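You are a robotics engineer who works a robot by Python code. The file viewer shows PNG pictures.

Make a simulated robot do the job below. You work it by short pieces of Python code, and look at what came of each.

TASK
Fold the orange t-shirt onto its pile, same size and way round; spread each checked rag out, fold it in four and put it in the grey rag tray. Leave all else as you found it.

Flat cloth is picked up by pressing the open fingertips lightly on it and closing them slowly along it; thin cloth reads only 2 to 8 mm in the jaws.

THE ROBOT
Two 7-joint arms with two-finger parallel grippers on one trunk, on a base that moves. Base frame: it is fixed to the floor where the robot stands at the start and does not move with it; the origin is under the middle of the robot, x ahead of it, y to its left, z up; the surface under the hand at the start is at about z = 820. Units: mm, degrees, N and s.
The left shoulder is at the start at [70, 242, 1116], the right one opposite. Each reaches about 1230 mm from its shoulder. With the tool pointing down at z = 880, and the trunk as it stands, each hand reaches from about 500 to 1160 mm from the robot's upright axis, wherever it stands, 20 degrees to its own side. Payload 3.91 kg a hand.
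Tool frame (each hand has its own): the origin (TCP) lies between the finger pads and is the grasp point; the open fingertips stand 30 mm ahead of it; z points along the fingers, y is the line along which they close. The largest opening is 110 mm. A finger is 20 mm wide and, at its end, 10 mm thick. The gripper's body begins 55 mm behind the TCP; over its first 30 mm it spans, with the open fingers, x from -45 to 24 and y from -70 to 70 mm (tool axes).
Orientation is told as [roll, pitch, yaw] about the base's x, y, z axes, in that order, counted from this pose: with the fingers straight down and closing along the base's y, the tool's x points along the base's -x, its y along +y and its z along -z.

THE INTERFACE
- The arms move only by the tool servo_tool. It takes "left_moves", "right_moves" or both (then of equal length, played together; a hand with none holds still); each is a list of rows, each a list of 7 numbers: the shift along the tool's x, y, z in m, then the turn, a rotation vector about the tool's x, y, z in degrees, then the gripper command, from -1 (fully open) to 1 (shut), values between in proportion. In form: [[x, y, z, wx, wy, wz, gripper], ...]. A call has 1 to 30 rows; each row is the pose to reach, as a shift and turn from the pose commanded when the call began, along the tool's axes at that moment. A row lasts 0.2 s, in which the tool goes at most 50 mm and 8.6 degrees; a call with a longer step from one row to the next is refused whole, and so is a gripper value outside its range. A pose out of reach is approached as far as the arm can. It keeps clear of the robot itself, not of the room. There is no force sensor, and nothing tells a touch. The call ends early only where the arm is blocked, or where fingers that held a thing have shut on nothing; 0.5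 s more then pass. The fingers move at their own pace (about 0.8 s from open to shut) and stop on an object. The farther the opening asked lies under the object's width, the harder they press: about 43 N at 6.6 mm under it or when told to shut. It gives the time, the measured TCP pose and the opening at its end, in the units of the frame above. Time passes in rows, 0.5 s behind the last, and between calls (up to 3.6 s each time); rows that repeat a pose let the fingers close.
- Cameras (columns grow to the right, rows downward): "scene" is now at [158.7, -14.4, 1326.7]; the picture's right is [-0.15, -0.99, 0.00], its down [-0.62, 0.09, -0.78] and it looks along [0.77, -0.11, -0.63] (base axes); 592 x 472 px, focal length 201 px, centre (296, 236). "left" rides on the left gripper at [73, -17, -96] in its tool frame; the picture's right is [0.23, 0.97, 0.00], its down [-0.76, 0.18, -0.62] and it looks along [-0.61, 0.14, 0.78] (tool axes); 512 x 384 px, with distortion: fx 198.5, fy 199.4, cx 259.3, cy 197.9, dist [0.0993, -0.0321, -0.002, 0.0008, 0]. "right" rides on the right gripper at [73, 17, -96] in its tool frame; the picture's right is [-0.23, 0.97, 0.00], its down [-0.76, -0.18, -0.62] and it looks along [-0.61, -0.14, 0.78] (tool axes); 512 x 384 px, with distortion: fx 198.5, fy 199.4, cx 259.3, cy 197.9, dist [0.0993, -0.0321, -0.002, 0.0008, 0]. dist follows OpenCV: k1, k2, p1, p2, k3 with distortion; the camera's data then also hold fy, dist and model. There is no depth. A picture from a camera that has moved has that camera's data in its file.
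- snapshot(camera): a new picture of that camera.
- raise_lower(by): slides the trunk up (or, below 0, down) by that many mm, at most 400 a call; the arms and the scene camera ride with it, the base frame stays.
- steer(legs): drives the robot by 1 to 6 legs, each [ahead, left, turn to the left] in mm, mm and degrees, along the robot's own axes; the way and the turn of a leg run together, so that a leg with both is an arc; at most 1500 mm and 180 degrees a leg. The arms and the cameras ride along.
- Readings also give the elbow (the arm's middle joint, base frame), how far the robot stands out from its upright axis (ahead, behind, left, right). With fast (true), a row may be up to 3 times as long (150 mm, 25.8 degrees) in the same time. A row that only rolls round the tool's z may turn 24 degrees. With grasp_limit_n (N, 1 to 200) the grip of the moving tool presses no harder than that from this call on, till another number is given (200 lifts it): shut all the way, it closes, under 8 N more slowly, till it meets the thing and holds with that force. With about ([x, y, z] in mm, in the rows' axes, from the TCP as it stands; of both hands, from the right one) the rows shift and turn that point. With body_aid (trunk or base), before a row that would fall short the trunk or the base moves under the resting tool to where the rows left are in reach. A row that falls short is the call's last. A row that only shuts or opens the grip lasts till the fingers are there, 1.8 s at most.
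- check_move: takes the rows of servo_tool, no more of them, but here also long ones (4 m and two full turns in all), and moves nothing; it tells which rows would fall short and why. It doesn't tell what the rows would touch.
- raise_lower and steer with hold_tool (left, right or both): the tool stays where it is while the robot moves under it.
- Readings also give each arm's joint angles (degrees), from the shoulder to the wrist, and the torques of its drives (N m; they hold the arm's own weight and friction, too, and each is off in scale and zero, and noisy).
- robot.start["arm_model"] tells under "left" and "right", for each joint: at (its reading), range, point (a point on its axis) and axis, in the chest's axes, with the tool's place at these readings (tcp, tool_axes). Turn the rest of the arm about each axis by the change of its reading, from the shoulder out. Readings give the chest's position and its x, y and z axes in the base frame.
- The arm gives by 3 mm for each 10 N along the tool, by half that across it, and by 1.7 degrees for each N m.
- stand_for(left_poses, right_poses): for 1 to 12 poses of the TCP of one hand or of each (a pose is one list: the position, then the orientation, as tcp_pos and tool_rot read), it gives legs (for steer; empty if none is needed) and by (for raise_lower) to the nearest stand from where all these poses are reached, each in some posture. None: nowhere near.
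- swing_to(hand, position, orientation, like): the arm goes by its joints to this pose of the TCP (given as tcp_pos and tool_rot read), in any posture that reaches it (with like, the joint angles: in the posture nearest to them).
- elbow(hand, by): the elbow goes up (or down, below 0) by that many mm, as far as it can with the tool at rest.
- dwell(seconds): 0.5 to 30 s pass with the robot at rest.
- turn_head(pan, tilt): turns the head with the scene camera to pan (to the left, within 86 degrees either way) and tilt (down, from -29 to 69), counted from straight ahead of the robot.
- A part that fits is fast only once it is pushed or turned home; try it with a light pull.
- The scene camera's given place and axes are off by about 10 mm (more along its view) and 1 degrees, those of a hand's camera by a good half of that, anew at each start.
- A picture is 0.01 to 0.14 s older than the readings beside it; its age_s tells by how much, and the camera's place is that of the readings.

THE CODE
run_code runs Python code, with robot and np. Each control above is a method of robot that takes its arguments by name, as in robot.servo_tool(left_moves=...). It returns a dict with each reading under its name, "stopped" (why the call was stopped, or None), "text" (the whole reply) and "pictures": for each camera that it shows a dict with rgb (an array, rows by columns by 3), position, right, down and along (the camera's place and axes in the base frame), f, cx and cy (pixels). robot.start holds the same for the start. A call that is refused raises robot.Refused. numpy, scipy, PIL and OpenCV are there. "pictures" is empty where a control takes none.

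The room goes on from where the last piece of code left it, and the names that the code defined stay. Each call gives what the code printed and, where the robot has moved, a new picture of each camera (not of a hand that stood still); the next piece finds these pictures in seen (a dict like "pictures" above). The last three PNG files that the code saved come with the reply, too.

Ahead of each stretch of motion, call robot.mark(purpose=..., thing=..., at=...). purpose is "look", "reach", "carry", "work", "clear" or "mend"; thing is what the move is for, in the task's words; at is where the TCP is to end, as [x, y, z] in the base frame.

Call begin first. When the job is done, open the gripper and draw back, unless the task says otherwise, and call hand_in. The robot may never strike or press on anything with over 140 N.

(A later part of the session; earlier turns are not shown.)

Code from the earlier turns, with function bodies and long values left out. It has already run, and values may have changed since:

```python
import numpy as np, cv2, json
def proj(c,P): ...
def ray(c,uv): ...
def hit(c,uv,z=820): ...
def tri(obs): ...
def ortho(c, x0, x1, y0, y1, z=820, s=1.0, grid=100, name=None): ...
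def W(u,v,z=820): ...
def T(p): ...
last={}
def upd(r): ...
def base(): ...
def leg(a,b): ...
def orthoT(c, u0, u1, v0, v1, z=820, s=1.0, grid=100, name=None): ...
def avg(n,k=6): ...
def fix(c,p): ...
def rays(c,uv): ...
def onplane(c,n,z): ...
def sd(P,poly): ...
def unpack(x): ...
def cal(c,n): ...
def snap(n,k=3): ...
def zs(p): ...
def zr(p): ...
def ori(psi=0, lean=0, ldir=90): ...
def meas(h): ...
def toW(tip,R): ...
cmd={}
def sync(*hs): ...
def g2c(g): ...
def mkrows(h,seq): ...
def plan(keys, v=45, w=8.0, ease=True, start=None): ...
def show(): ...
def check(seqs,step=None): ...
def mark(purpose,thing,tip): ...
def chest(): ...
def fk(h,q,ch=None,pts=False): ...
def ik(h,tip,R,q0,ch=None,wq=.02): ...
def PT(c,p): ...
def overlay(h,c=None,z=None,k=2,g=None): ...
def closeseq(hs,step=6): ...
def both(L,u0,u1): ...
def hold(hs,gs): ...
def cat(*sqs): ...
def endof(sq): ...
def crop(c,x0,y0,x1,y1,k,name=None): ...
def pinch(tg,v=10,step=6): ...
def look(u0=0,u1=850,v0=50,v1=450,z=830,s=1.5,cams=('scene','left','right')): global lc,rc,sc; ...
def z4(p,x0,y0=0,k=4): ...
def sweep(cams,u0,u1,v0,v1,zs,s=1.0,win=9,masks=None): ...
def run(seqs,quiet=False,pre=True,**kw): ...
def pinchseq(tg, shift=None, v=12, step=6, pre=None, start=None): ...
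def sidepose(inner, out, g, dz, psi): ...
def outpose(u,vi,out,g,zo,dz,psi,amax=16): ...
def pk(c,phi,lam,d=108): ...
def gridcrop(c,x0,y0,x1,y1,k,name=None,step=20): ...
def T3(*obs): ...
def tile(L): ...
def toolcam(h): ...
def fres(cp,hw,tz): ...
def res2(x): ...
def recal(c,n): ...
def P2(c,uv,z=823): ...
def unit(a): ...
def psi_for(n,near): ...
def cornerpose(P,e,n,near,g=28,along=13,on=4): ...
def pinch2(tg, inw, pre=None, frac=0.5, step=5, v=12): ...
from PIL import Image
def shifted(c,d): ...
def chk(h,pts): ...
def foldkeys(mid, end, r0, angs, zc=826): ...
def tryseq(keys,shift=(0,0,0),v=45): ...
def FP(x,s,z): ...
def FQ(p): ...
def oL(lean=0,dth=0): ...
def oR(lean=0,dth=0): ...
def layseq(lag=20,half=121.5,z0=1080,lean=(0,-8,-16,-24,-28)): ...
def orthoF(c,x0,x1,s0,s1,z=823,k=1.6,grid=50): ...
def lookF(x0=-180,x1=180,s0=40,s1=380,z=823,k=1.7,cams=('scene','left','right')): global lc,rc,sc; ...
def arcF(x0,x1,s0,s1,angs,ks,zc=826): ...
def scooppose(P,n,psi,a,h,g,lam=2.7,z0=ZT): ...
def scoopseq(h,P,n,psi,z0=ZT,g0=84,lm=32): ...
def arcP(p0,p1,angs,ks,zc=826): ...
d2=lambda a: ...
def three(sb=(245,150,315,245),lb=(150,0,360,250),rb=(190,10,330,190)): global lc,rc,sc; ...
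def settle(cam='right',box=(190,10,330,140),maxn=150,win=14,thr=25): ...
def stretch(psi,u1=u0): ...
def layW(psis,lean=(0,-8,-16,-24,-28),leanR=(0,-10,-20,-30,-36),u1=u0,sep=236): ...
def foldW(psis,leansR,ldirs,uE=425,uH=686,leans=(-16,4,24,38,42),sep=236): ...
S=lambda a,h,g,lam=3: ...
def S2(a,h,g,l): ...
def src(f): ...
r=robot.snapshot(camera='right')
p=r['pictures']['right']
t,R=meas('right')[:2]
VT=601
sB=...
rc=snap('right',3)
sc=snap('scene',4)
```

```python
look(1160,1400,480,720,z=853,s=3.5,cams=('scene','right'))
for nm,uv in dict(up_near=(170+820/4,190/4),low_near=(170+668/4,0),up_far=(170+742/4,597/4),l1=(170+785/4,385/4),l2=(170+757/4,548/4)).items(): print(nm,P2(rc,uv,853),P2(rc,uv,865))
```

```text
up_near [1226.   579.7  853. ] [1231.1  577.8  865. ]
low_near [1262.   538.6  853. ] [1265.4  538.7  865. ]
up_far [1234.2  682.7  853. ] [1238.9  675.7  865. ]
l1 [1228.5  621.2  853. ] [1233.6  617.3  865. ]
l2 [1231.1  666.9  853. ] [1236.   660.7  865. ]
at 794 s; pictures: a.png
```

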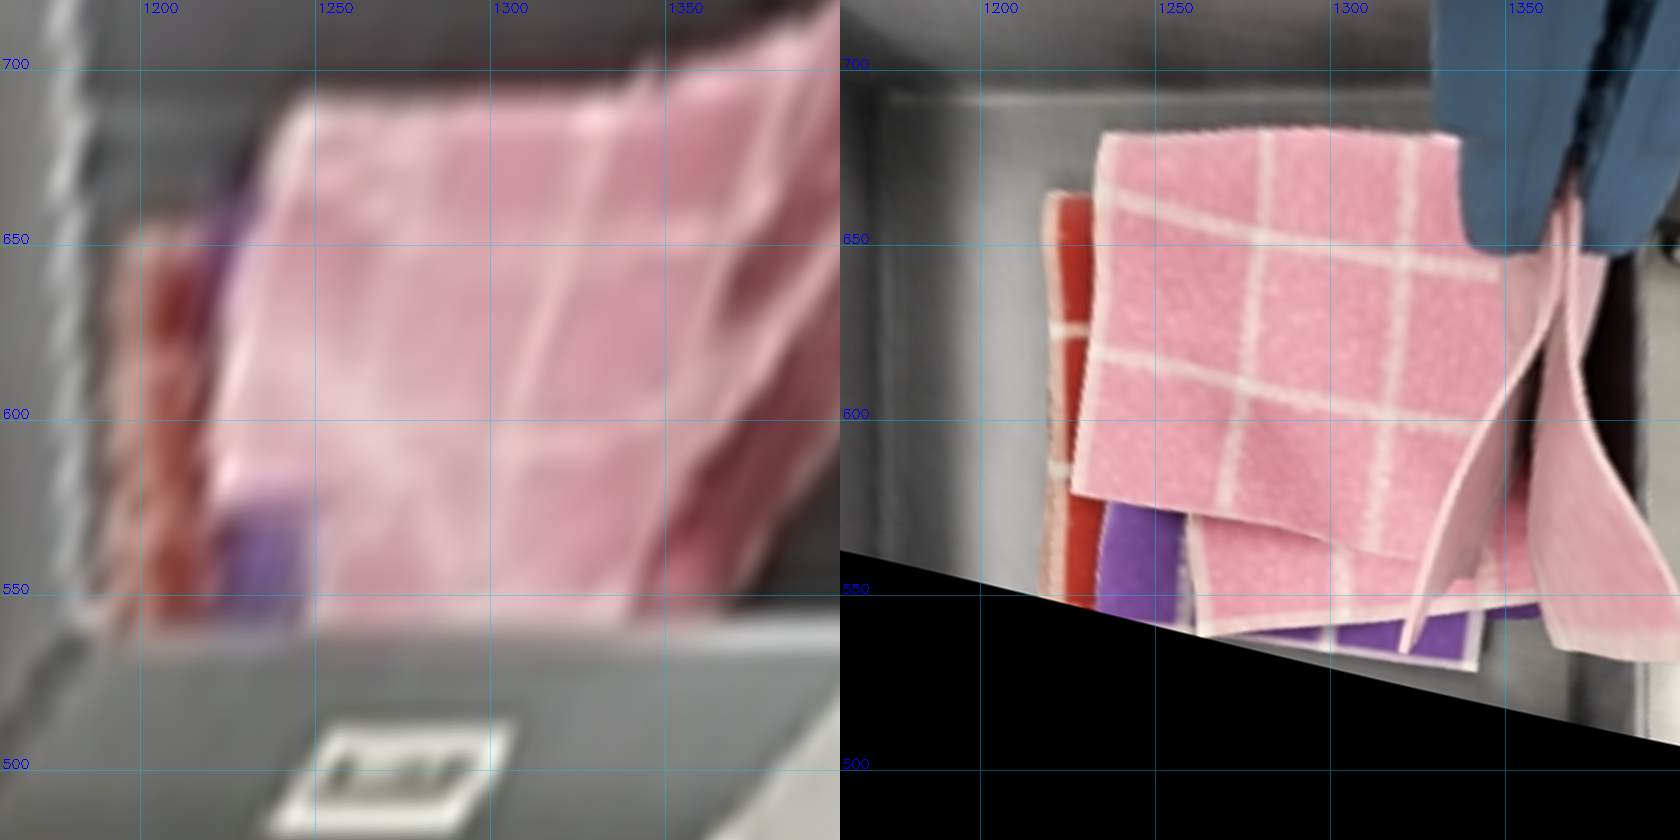

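```python
s1=plan({'right':[((1312,VT,1040),ori(0,2,180),0),((1245,VT,1100),ori(0),0),((1200,VT,1112),ori(0),0),((1190,VT,1096),ori(0),0)]},v=[22,22,16,8])
s2=plan({'right':[((1235,VT,1092),ori(0,2,180),0),((1275,VT,1089),ori(0,6,180),0),((1300,VT,1079),ori(0,8,180),0),((1322,VT,1060),ori(0,7,180),0)]},v=13,start=endof(s1))
mark('mend','pink checked rag',(1322,VT,1060))
run(cat(s1,s2))
look(1160,1400,480,720,z=853,s=3.5,cams=('scene','right'))
```

```text
27 rows
left tip [200.1 288.3 985.5] err [0.4 0.  0.5] ang 0.3 gap 39.6 q [ 55  85 -78 106 108 -40 -94] tq [19.65, 24.1, 22.76, 4.24]
right tip [1321.2  601.7 1059.6] err [-0.8  0.7 -0.4] ang 0.3 gap 2.4 q [ 76  45 -73  46  85 -88   0] tq [57.08, 8.81, 17.41, 7.41]
t 800.5 chest z 1401.1 base [ 725.1 -380.2   90.2]
at 801 s; pictures: scene, right, a.png
```

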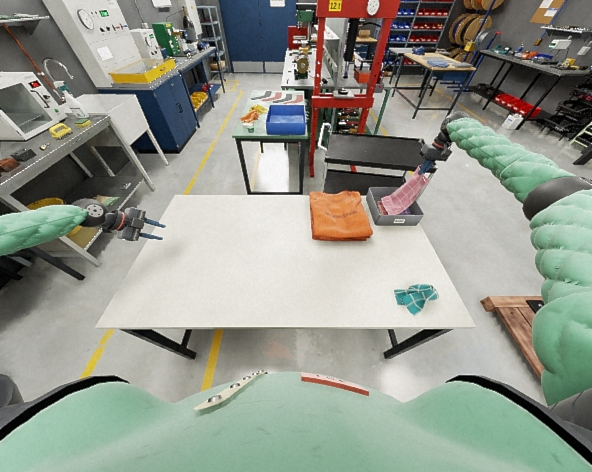

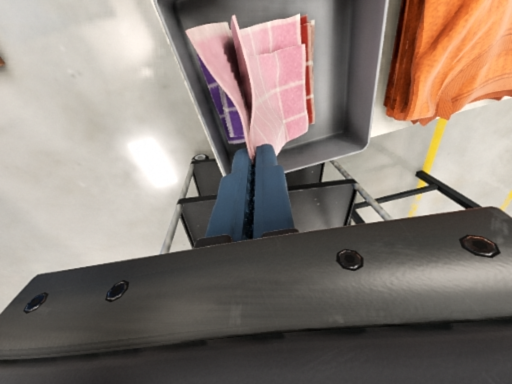

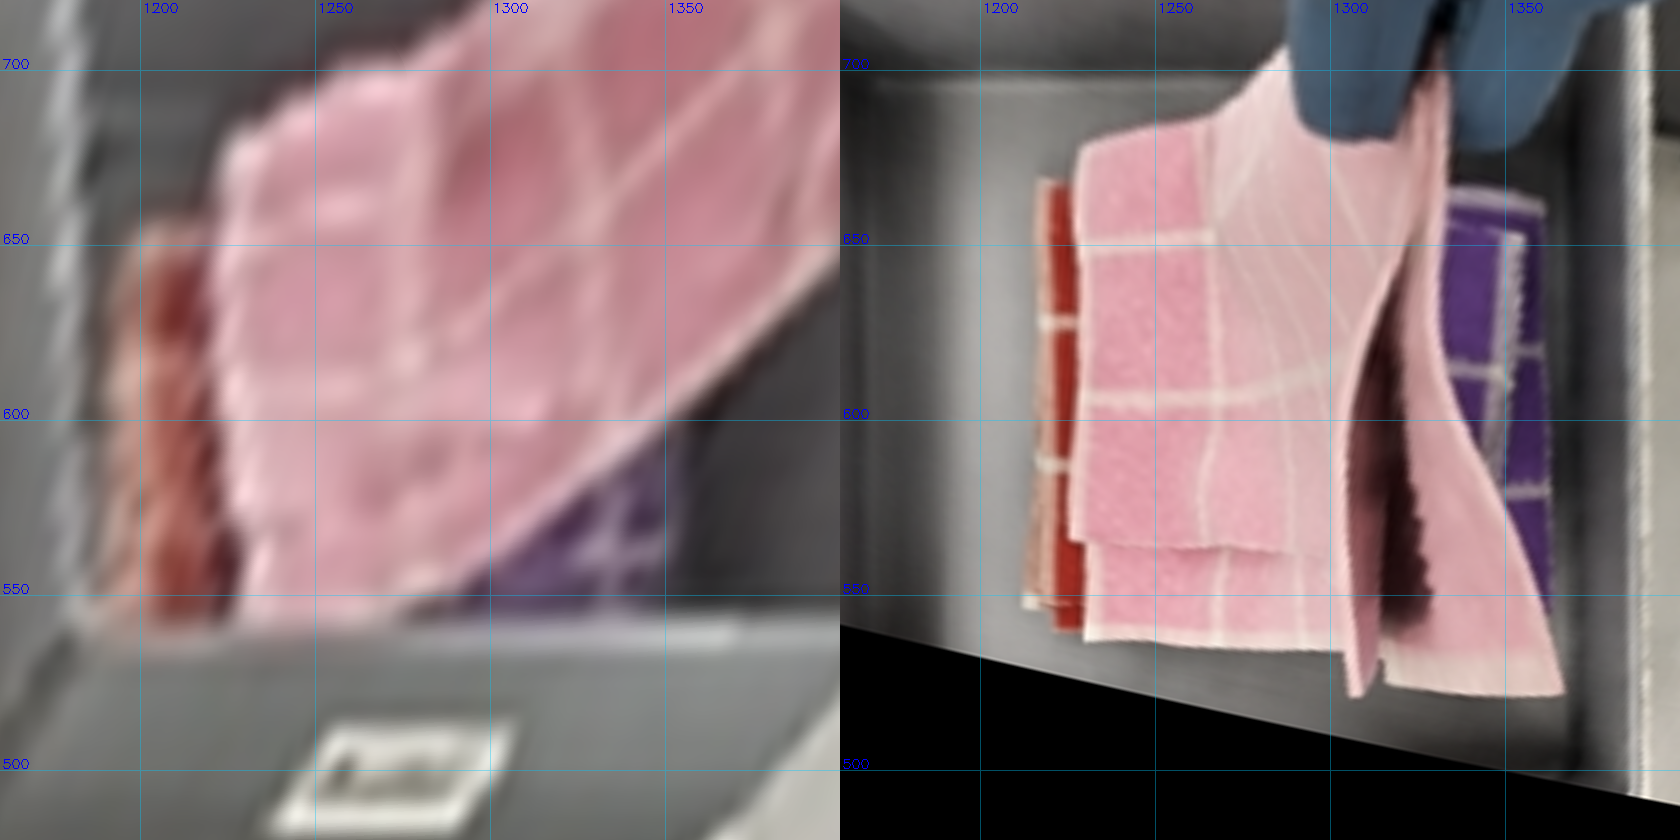

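```python
s1=plan({'right':[((1338,600,1025),ori(0,4,180),0),((1346,600,985),ori(0,0,0),0),((1333,601,957),ori(0,8,0),0),((1288,604,936),ori(0,20,0),0),((1256,606,905),ori(0,25,0),0),((1243,607,882),ori(0,25,0),0)]},v=15)
mark('work','pink checked rag',(1243,607,882))
run(s1)
look(1160,1400,480,720,z=860,s=3.5,cams=('scene','right'))
```

```text
18 rows
left tip [200.  288.2 985.5] err [ 0.3 -0.   0.5] ang 0.3 gap 39.6 q [ 55  85 -78 107 108 -40 -94] tq [20.0, 24.56, 22.21, 4.53]
right tip [1241.5  607.4  881.9] err [-1.5  0.4 -0.1] ang 0.3 gap 2.4 q [ 71  35 -89  49  60 -80  21] tq [59.51, 7.71, 17.32, 4.76]
t 804.7 chest z 1400.5 base [ 725.1 -380.2   90.2]
at 805 s; pictures: scene, right, a.png
```

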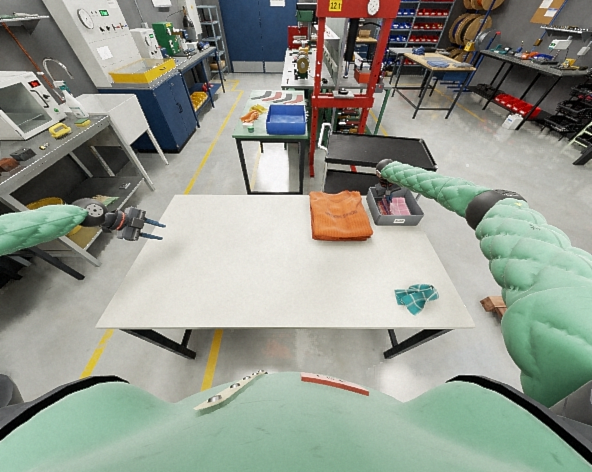

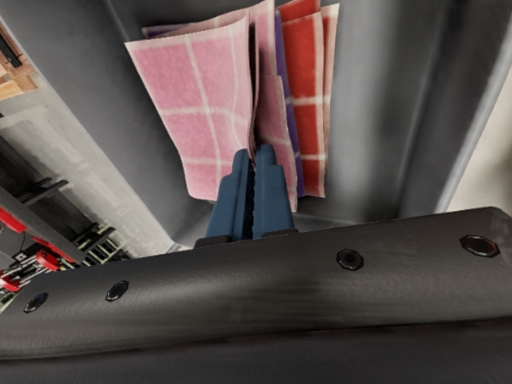

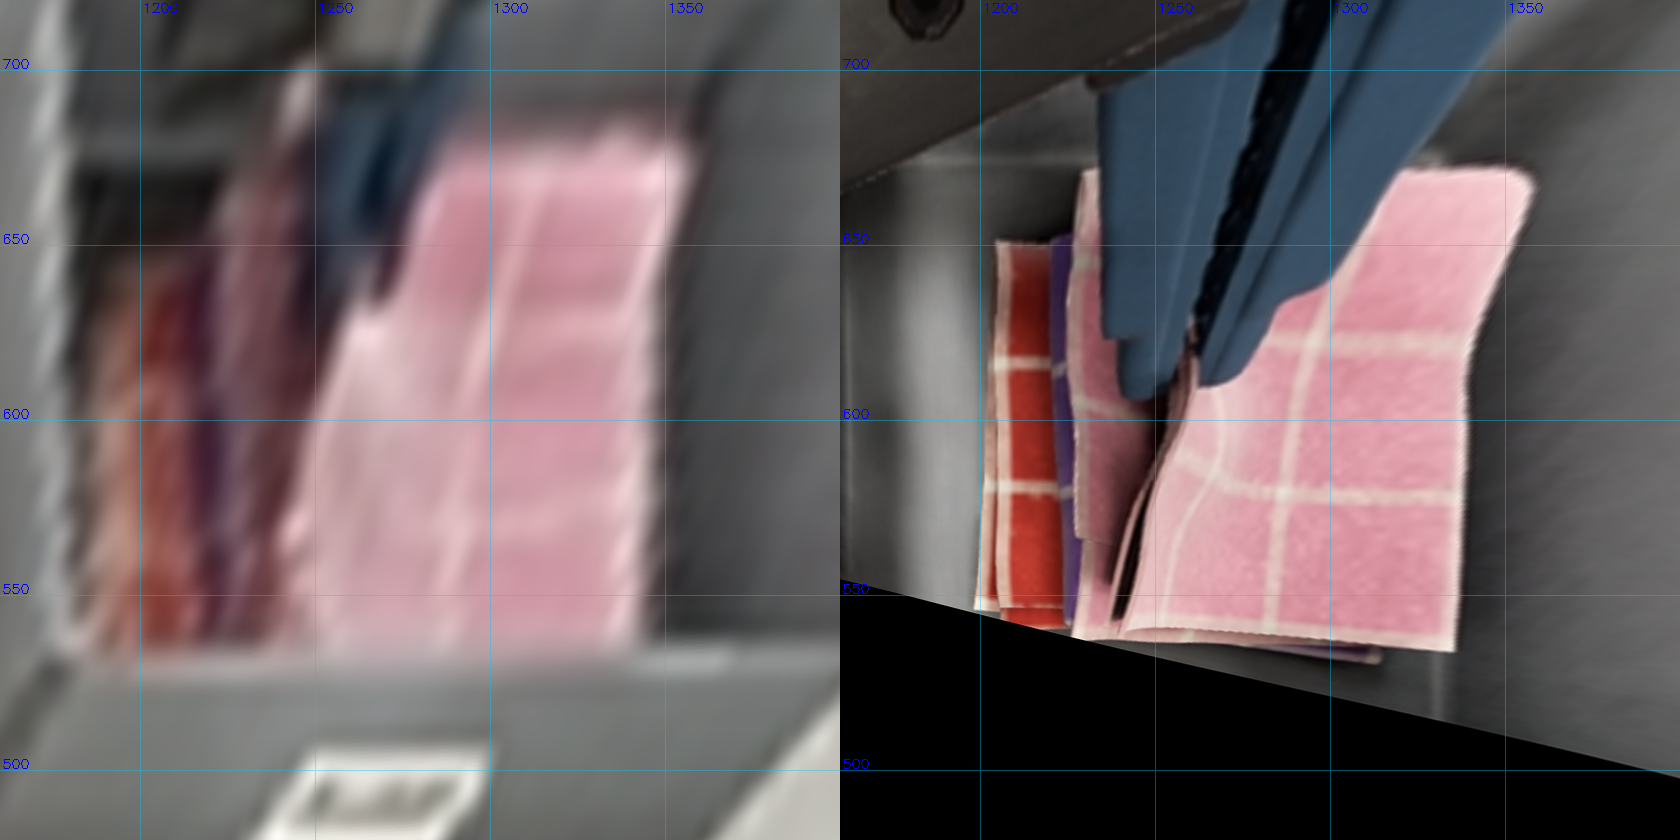

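```python
R25=ori(0,25,0)
s1={'right':[((1244,607,876),R25,0),((1244,607,871),R25,0),((1244,607,871),R25,22),((1243,607,871),R25,22)]}
s2=plan({'right':[((1226,607,872),R25,22),((1212,607,884),ori(0,23,0),22),((1208,600,925),ori(0,14,0),30),((1225,570,985),ori(0,0,0),40)]},v=[9,14,24,32],start=endof(s1))
mark('clear','pink checked rag',(1225,570,985))
run(cat(s1,s2))
look(1160,1400,480,720,z=857,s=3.5,cams=('scene','right'))
```

```text
13 rows
left tip [199.4 288.7 984.8] err [-0.3  0.5 -0.2] ang 0.2 gap 39.6 q [ 55  84 -78 106 108 -40 -94] tq [19.9, 24.28, 22.61, 4.35]
right tip [1223.7  570.5  984.7] err [-1.3  0.5 -0.3] ang 0.3 gap 40.4 q [ 72  46 -78  63  79 -82  16] tq [54.98, 10.46, 19.93, 7.04]
t 808.1 chest z 1401.0 base [ 725.1 -380.2   90.2]
at 808 s; pictures: scene, right, a.png
```

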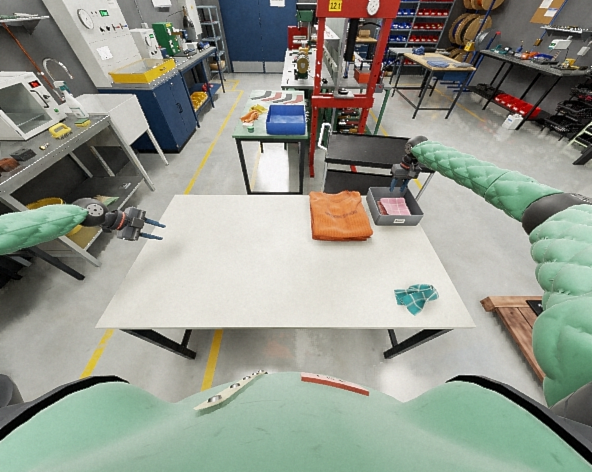

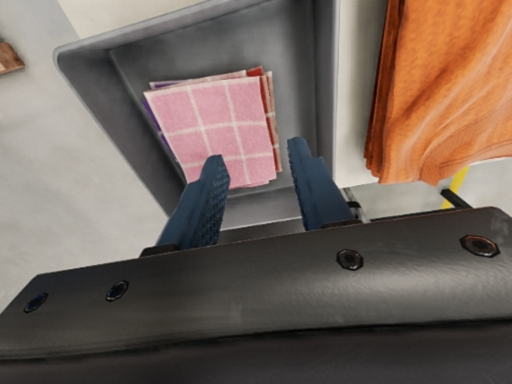

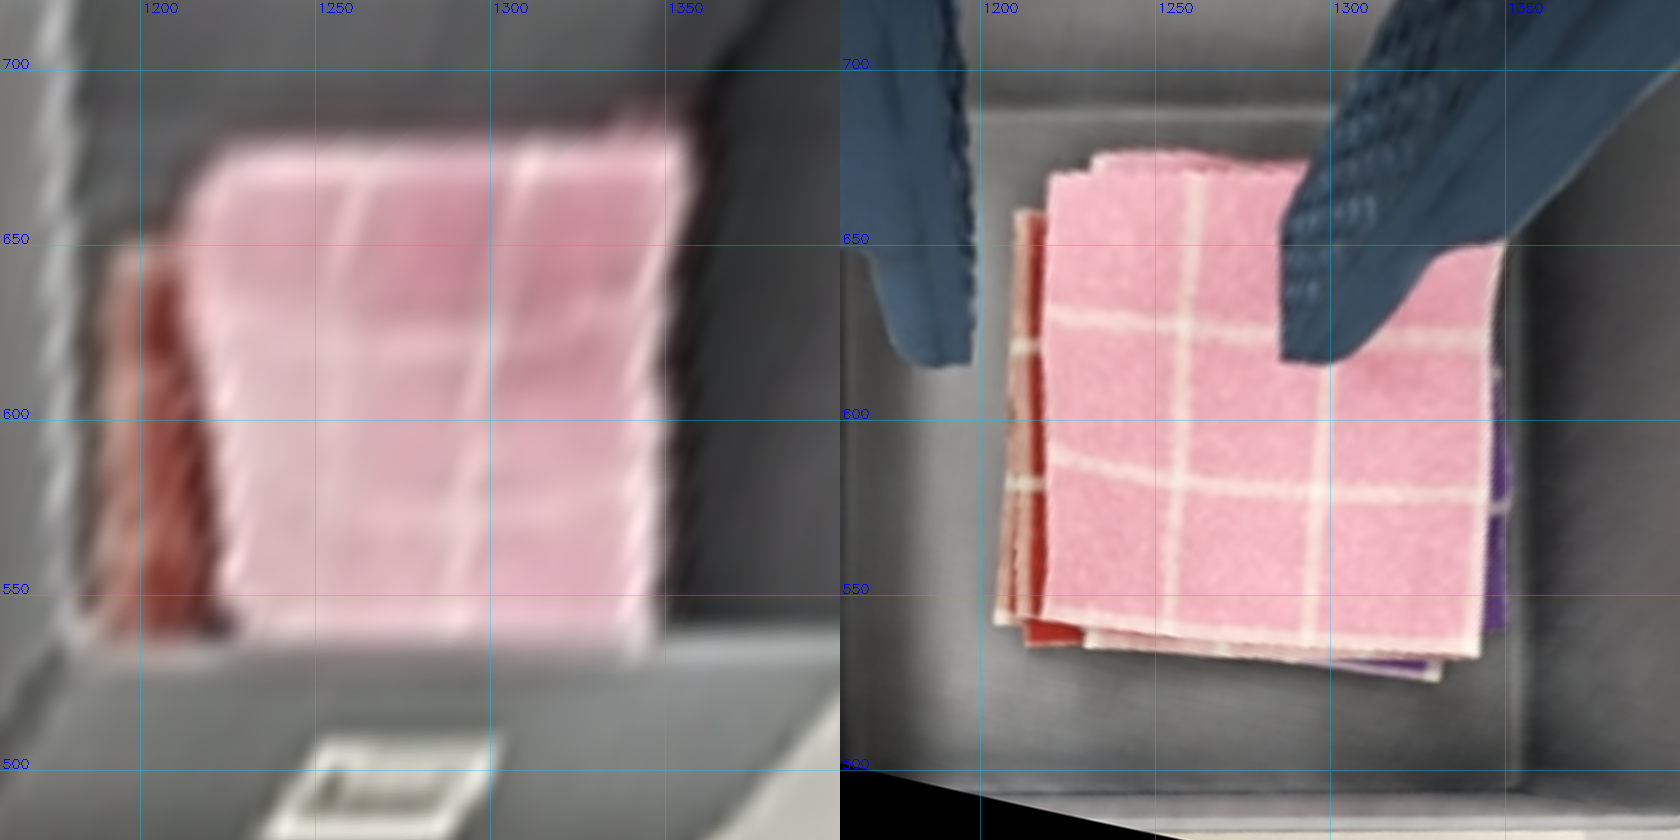

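```python
sc=snap('scene',10)
a=orthoT(sc,1090,1390,-20,220,z=826,s=3.5,grid=50)
b=crop(sc,385,272,450,324,16)
h=max(a.shape[0],b.shape[0]); pad=lambda x:np.pad(x,((0,h-x.shape[0]),(0,0),(0,0)))
Image.fromarray(np.hstack([pad(a),pad(b)])).save('b.png')
```

```text
at 808 s; pictures: none, as the robot has not moved
```

View /workdir/runs/start0/b.png

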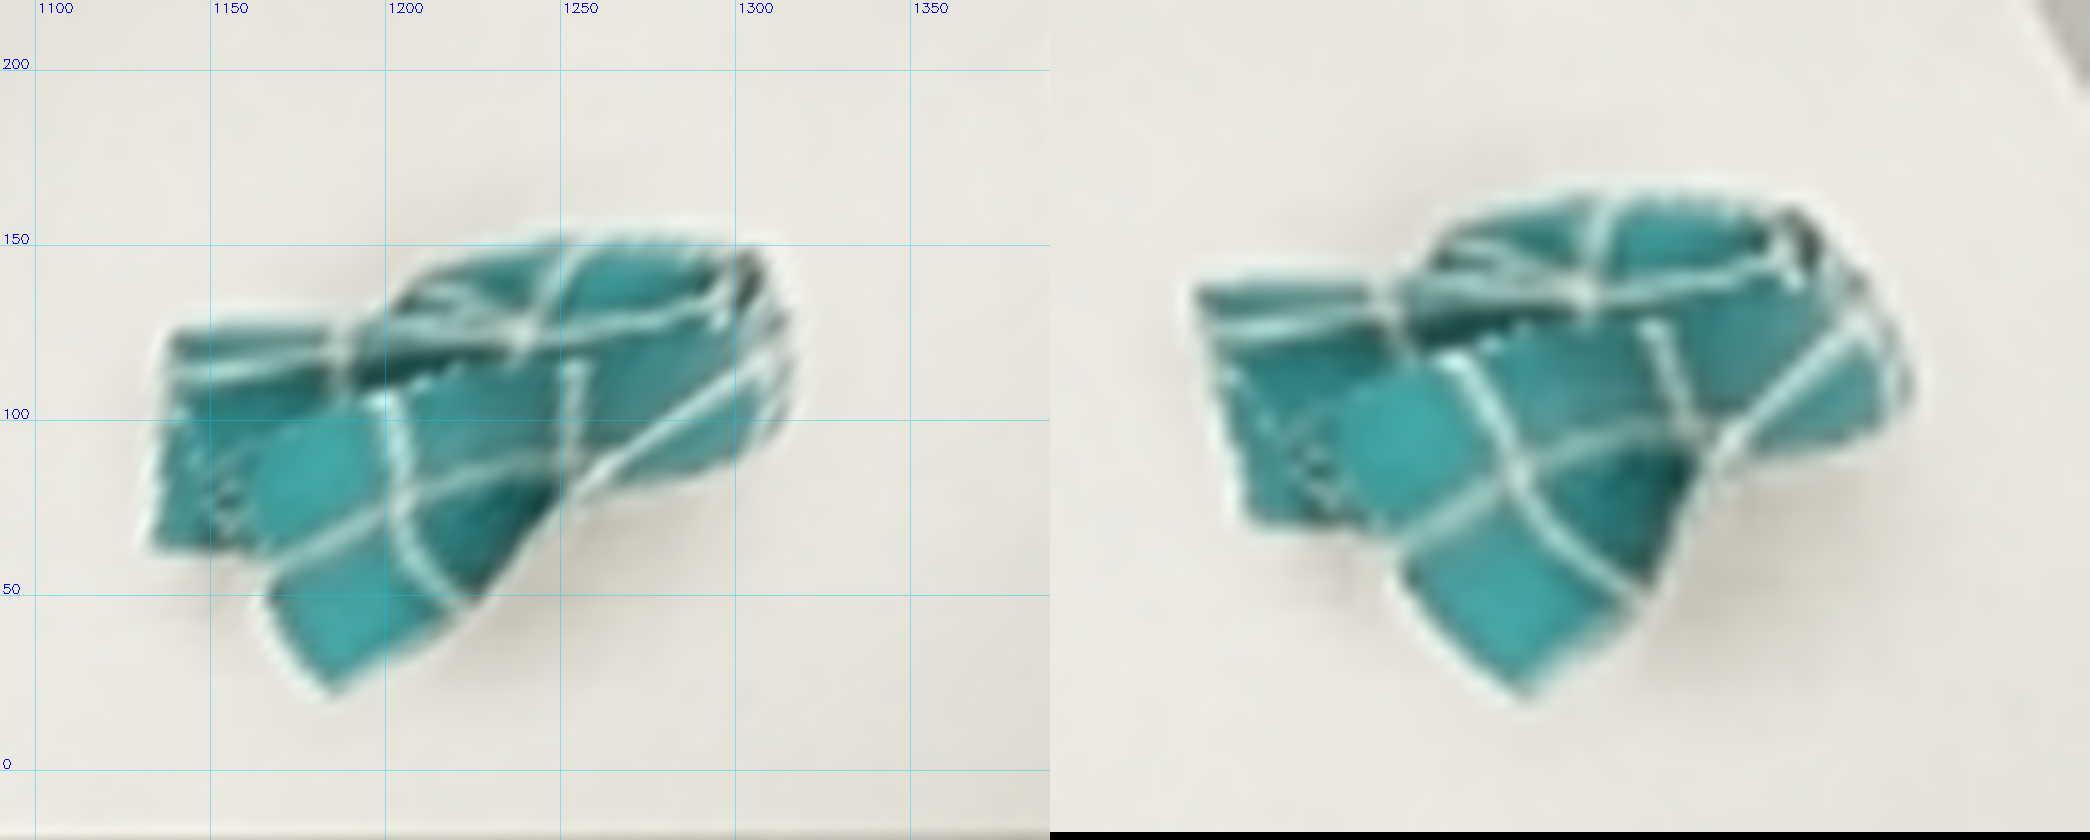

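```python
P=np.array([1185,30.]); PS=34; n=d2(PS)
hv=S(-6,85,34)
s1=plan({'right':[((1215,300,1000),ori(15),40),((1195,80,960),ori(30,2,30),34),hv]},v=[45,42,25])
print(check(s1)['text'])
mark('reach','teal checked rag',hv[0])
run(s1)
print(T(last['right_elbow']))
look(1090,1350,-20,200,z=823,s=3.5,cams=('scene','right'))
```

```text
16 rows: every row is in reach
every row is in reach
16 rows
left tip [201.  288.3 985.6] err [1.3 0.1 0.6] ang 0.2 gap 39.6 q [ 55  84 -78 106 108 -41 -94] tq [19.39, 23.16, 22.72, 4.0]
right tip [1195.5   36.2  906.8] err [ 1.4  0.1 -0.1] ang 0.5 gap 33.6 q [ 47  90 -86 133  58 -63  18] tq [15.79, 24.48, 15.93, 10.23]
t 812.3 chest z 1400.6 base [ 725.1 -380.3   90.2]
[1505.6 -274.7 1374. ]
at 812 s; pictures: scene, right, a.png
```

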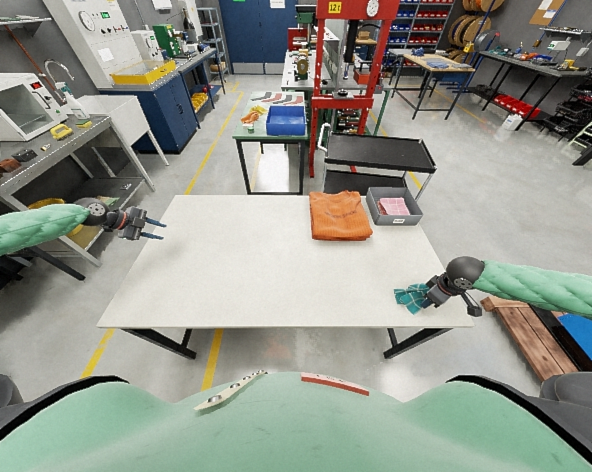

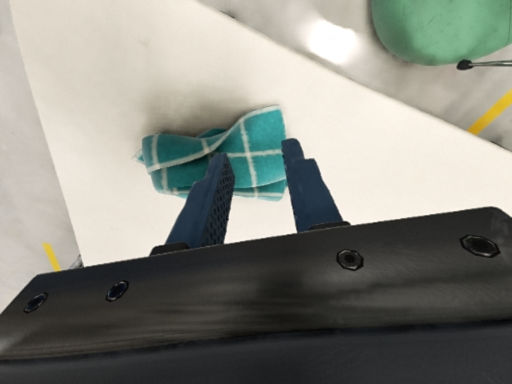

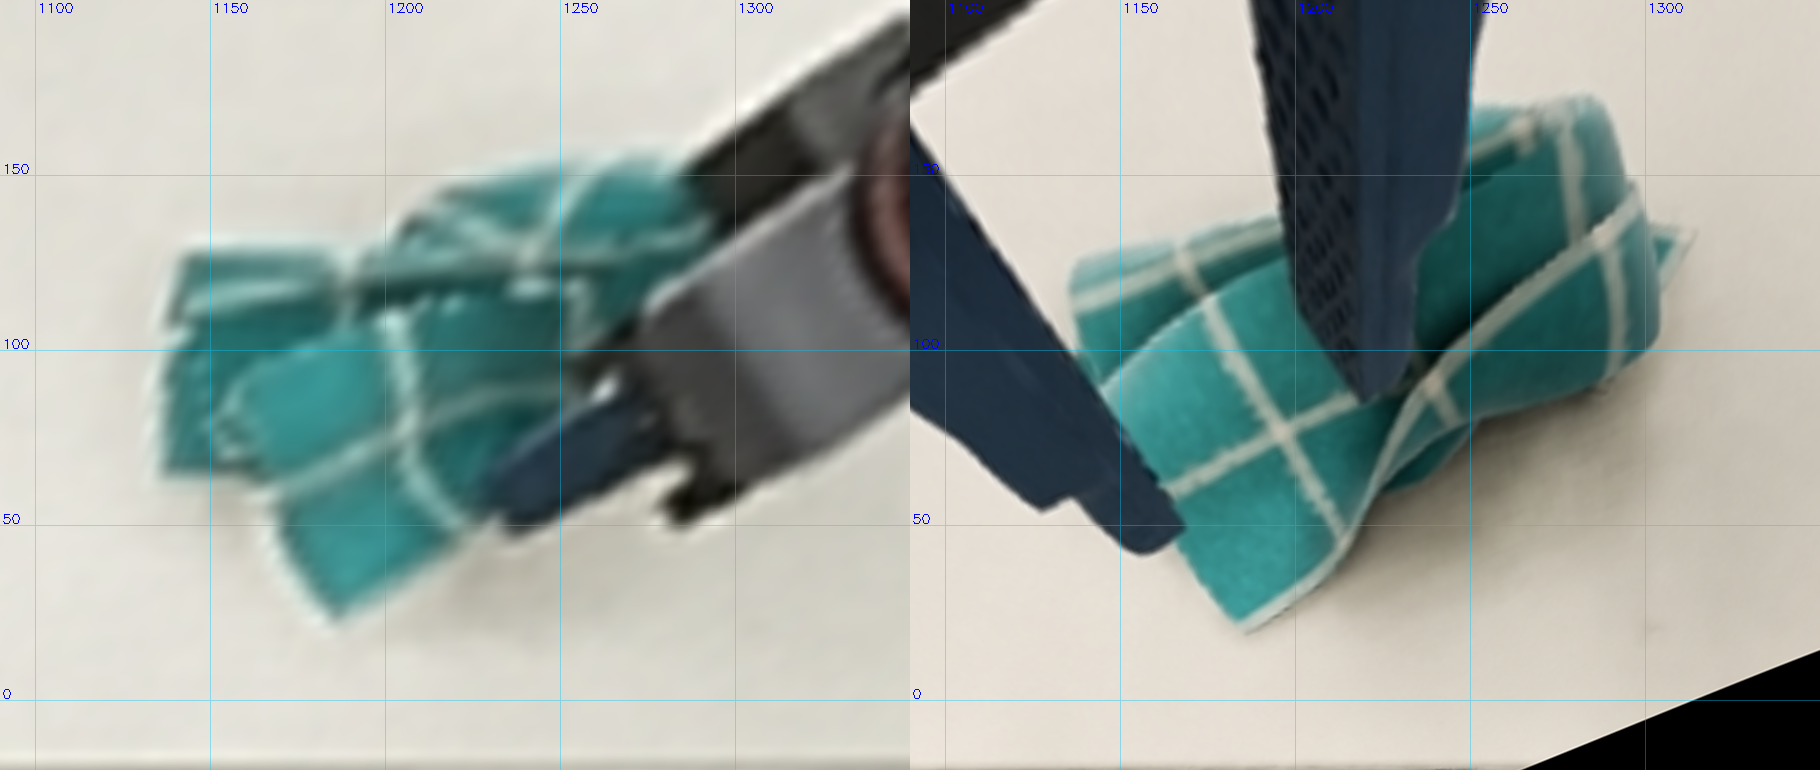

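```python
rc=snap('right',6)
a=crop(rc,230,90,310,170,10); b=orthoT(rc,1140,1240,0,100,z=823,s=8,grid=10)
Image.fromarray(np.hstack([a,b[:800,:800]])).save('b.png')
```

```text
at 812 s; pictures: b.png
```

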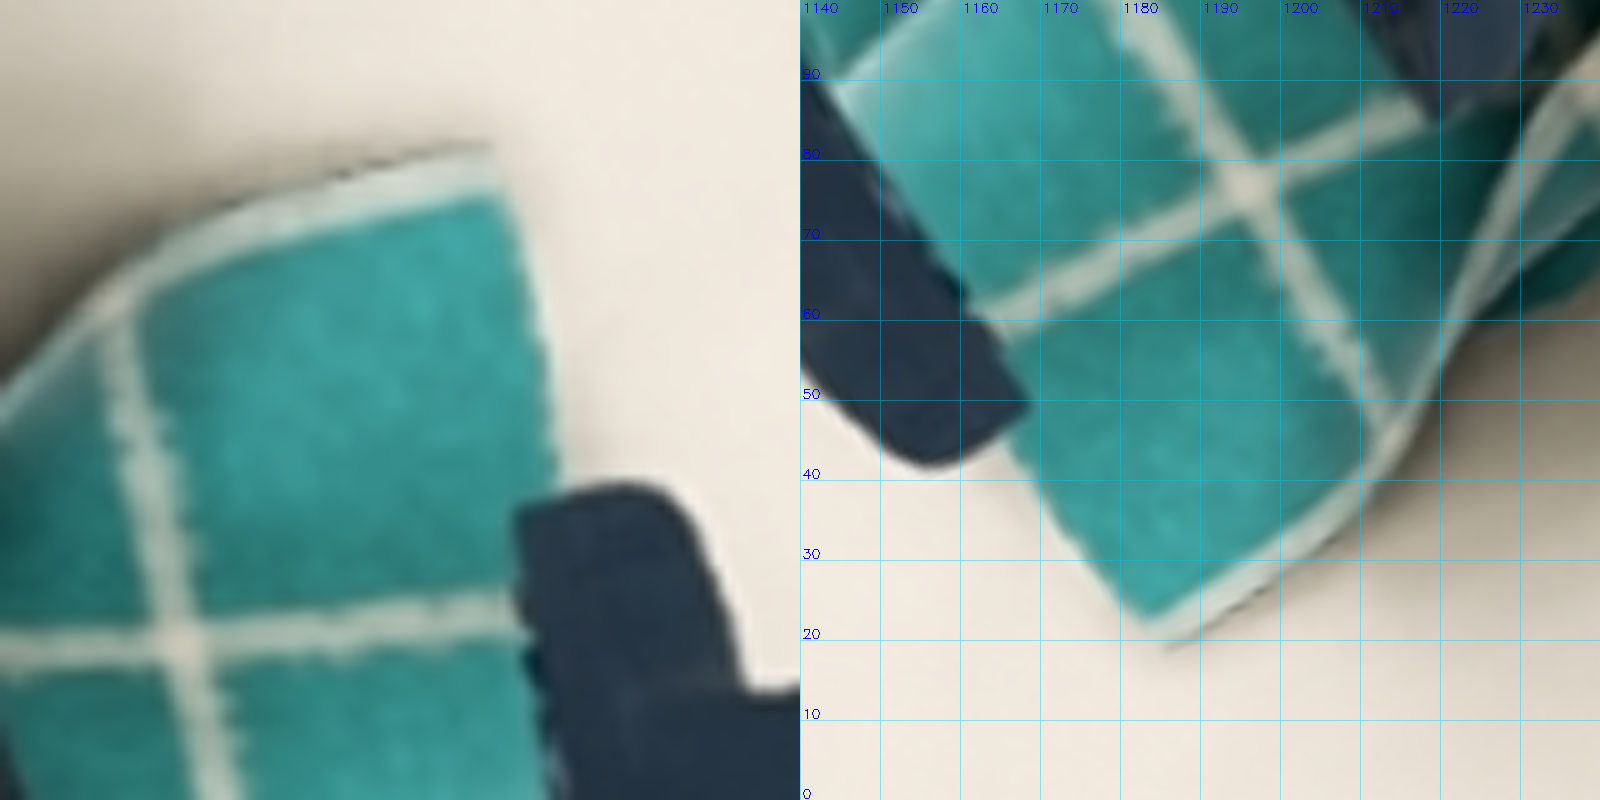

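View /workdir/runs/start0/b.png

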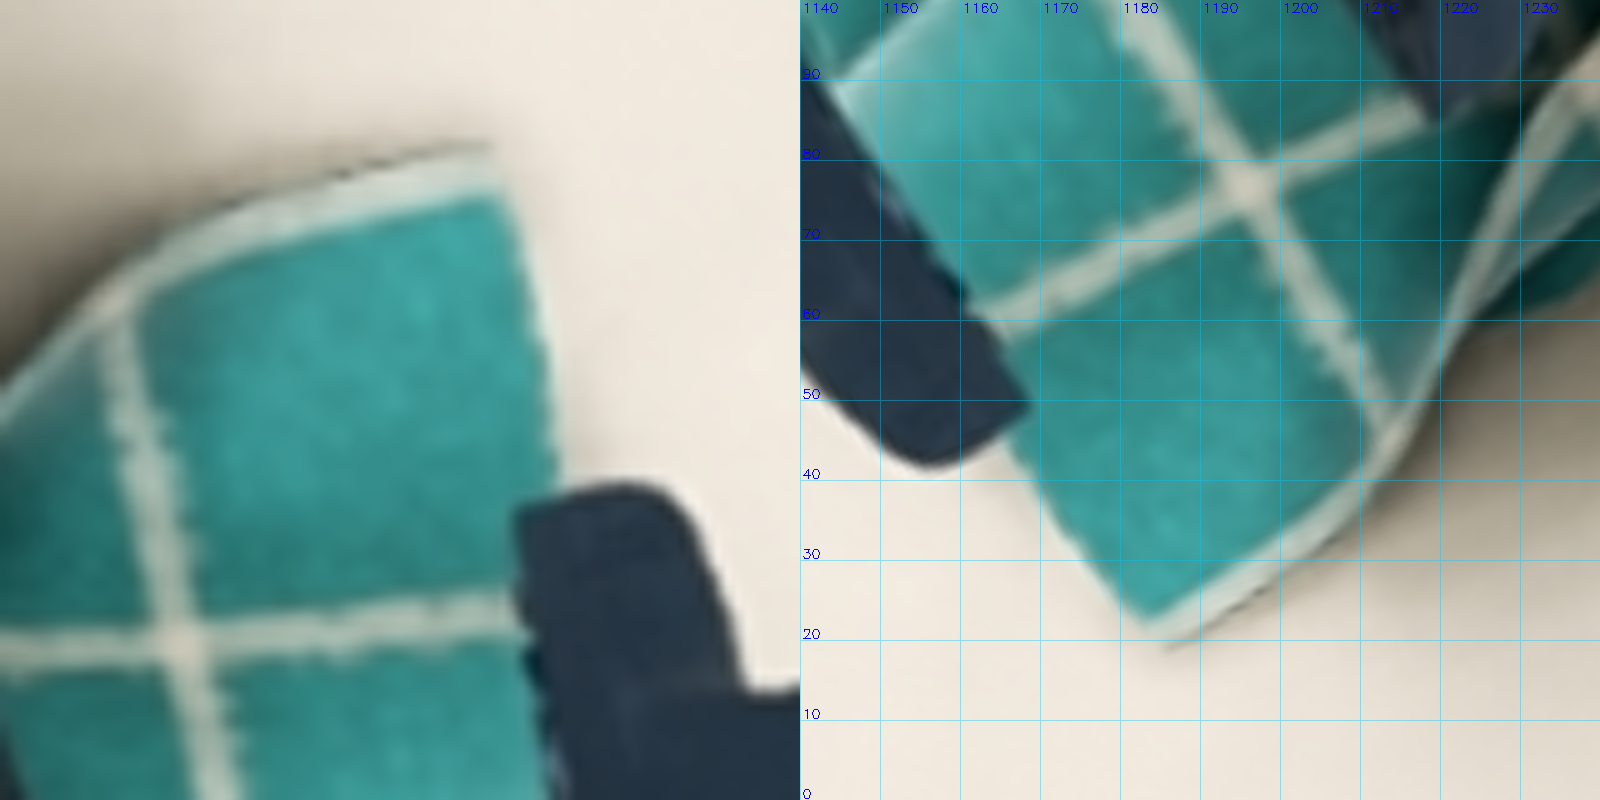

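```python
P=np.array([1180.3,23.8]); PS=42; n=d2(PS)
s1=plan({'right':[S(-7,22,39),S(-7,4,39)]},v=[28,11])
s2={'right':[S(-7,0.3,39),S(-7,-1.2,39),S(-2.5,-1.2,34),S(1,-1.2,29),S(4,-1.2,29),S(7,1.8,29),S(10,5,29),S(13,8.5,29),S(15.5,11,29)]}
mark('reach','teal checked rag',S(16,4.3,0)[0])
run(cat(s1,s2))
rc=snap('right',3)
Image.fromarray(crop(rc,150,60,350,230,5)).save('b.png')
```

```text
14 rows
left tip [200.9 288.5 985.5] err [1.2 0.3 0.5] ang 0.2 gap 39.6 q [ 55  84 -78 106 108 -41 -94] tq [20.24, 23.17, 22.05, 4.13]
right tip [1203.6   44.4  832.7] err [ 1.   0.5 -0. ] ang 0.4 gap 29.6 q [ 49  85 -94 126  52 -58  12] tq [17.03, 23.34, 15.4, 11.23]
t 815.4 chest z 1400.3 base [ 725.1 -380.2   90.2]
at 815 s; pictures: scene, right, b.png
```

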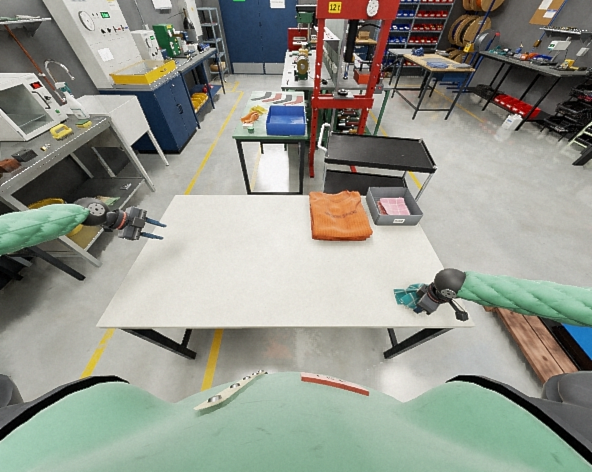

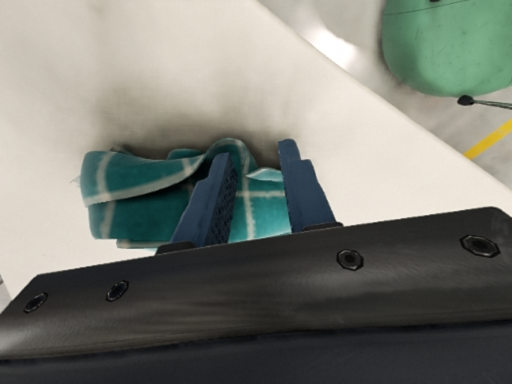

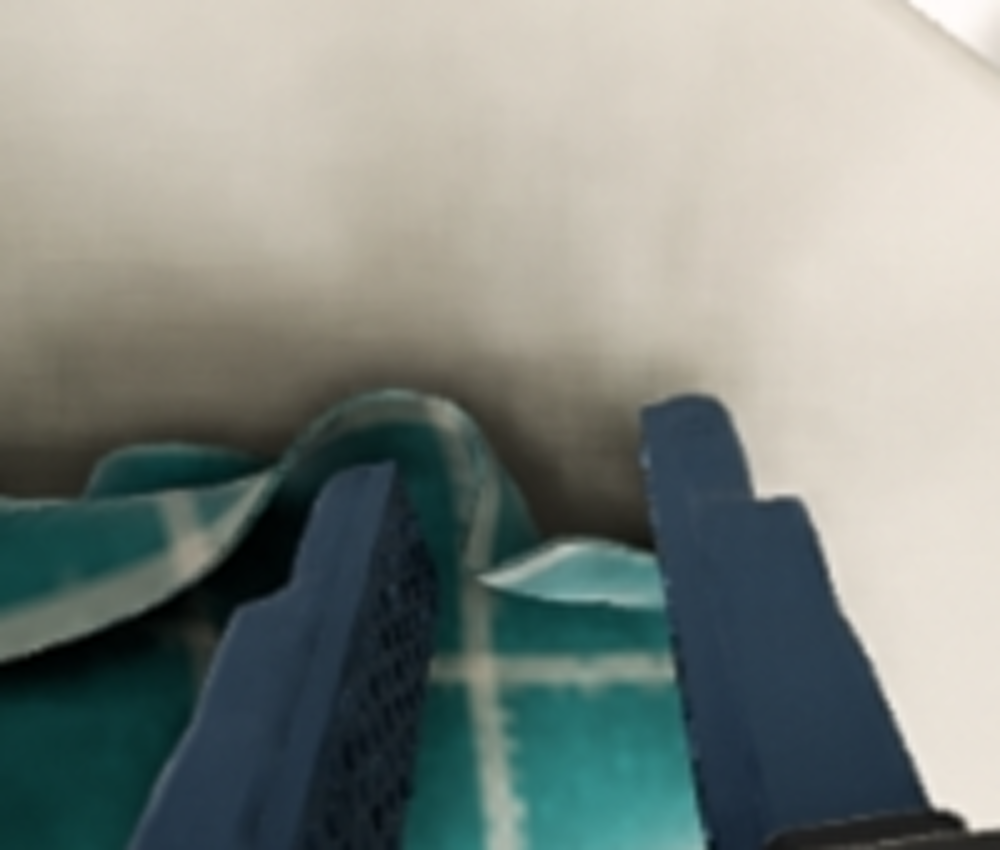

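```python
t,R=meas('right')[:2]
def ray_tool(c,uv,h='right'):
    t,R=meas(h)[:2]
    p1=np.array(P2(c,uv,800.)); p2=np.array(P2(c,uv,900.))
    return R.inv().apply(p1-t),R.inv().apply(p2-t)
for nm,uv in dict(tip=(245.6,176),hem2=(282,171),hem2b=(282,181),hemmid=(247,155),base=(230,139)).items():
    a,b=ray_tool(rc,uv)
    print(nm,[np.round(a+(b-a)*(z-a[2])/(b[2]-a[2]),1).tolist() for z in (11,0,-10,-20,-28)])
Image.fromarray(np.hstack([crop(rc,210,125,310,205,10),overlay('right',rc,k=4)[500:1300,600:1400] if False else crop(snap('scene',6),395,270,445,310,20)])).save('b.png')
```

```text
tip [[-15.5, -12.6, 11.0], [-8.9, -10.2, 0.0], [-2.9, -8.0, -10.0], [3.1, -5.8, -20.0], [7.9, -4.0, -28.0]]
hem2 [[-17.3, 14.9, 11.0], [-10.6, 15.0, 0.0], [-4.4, 15.1, -10.0], [1.7, 15.1, -20.0], [6.6, 15.2, -28.0]]
hem2b [[-26.1, 13.6, 11.0], [-18.6, 13.8, 0.0], [-11.8, 14.0, -10.0], [-5.0, 14.1, -20.0], [0.5, 14.3, -28.0]]
hemmid [[0.9, -7.1, 11.0], [6.1, -5.1, 0.0], [10.8, -3.3, -10.0], [15.5, -1.6, -20.0], [19.3, -0.1, -28.0]]
base [[14.4, -15.1, 11.0], [18.4, -12.5, 0.0], [22.1, -10.0, -10.0], [25.8, -7.6, -20.0], [28.7, -5.7, -28.0]]
at 815 s; pictures: b.png
```

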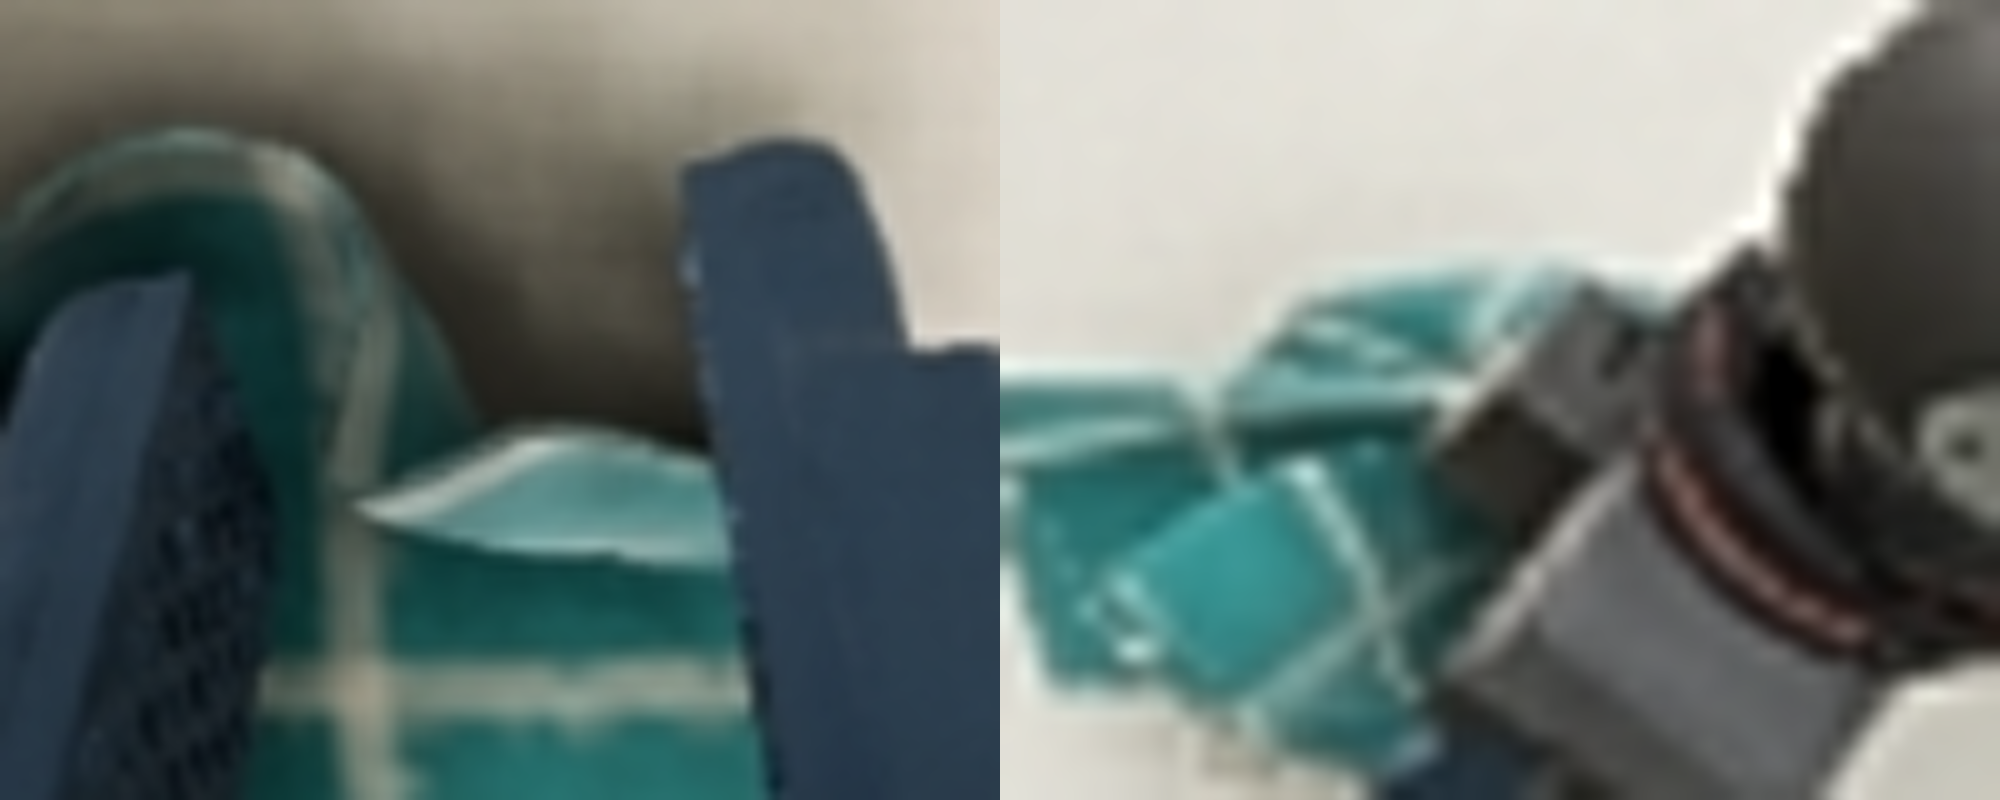

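```python
rc=snap('right',12); sc=snap('scene',12)
g=lambda a,p:(255*(a/255.)**p).astype(np.uint8)
a=g(cv2.resize(rc['rgb'][130:200,215:300],None,fx=14,fy=14,interpolation=cv2.INTER_LANCZOS4),0.65)
b=g(cv2.resize(sc['rgb'][285:320,400:430],None,fx=28,fy=28,interpolation=cv2.INTER_LANCZOS4),0.75)
Image.fromarray(np.hstack([a,b])).save('b.png')
t,R=meas('right')[:2]
for p in [(-10,14.5,0),(-10,24.5,0),(-10,14.5,-30),(-35,30,9),(-9,-10,0),(8,-4,-28),(-18,14,0),(-5,14,-20)]:
    q=PT(sc,t+R.apply(p)); print(p,q,1190+(q[0]+.5-400)*28,(q[1]+.5-285)*28)
```

```text
(-10, 14.5, 0) [412.5 308.4] 1554.2696044638146 670.0401101757998
(-10, 24.5, 0) [411.2 310.2] 1517.1233687028107 719.9366834414136
(-10, 14.5, -30) [416.  305.7] 1651.5321337946102 594.9942185141749
(-35, 30, 9) [403.5 307.2] 1301.3496388050166 634.4211040828009
(-9, -10, 0) [415.9 304.3] 1650.502699874963 555.2133935748191
(8, -4, -28) [422.8 306.1] 1842.7217268454117 605.5552588623204
(-18, 14, 0) [410.6 306.8] 1501.5124202720558 624.6018535493615
(-5, 14, -20) [416.1 307.6] 1655.6216438220426 645.4792347797909
at 815 s; pictures: none, as the robot has not moved
```

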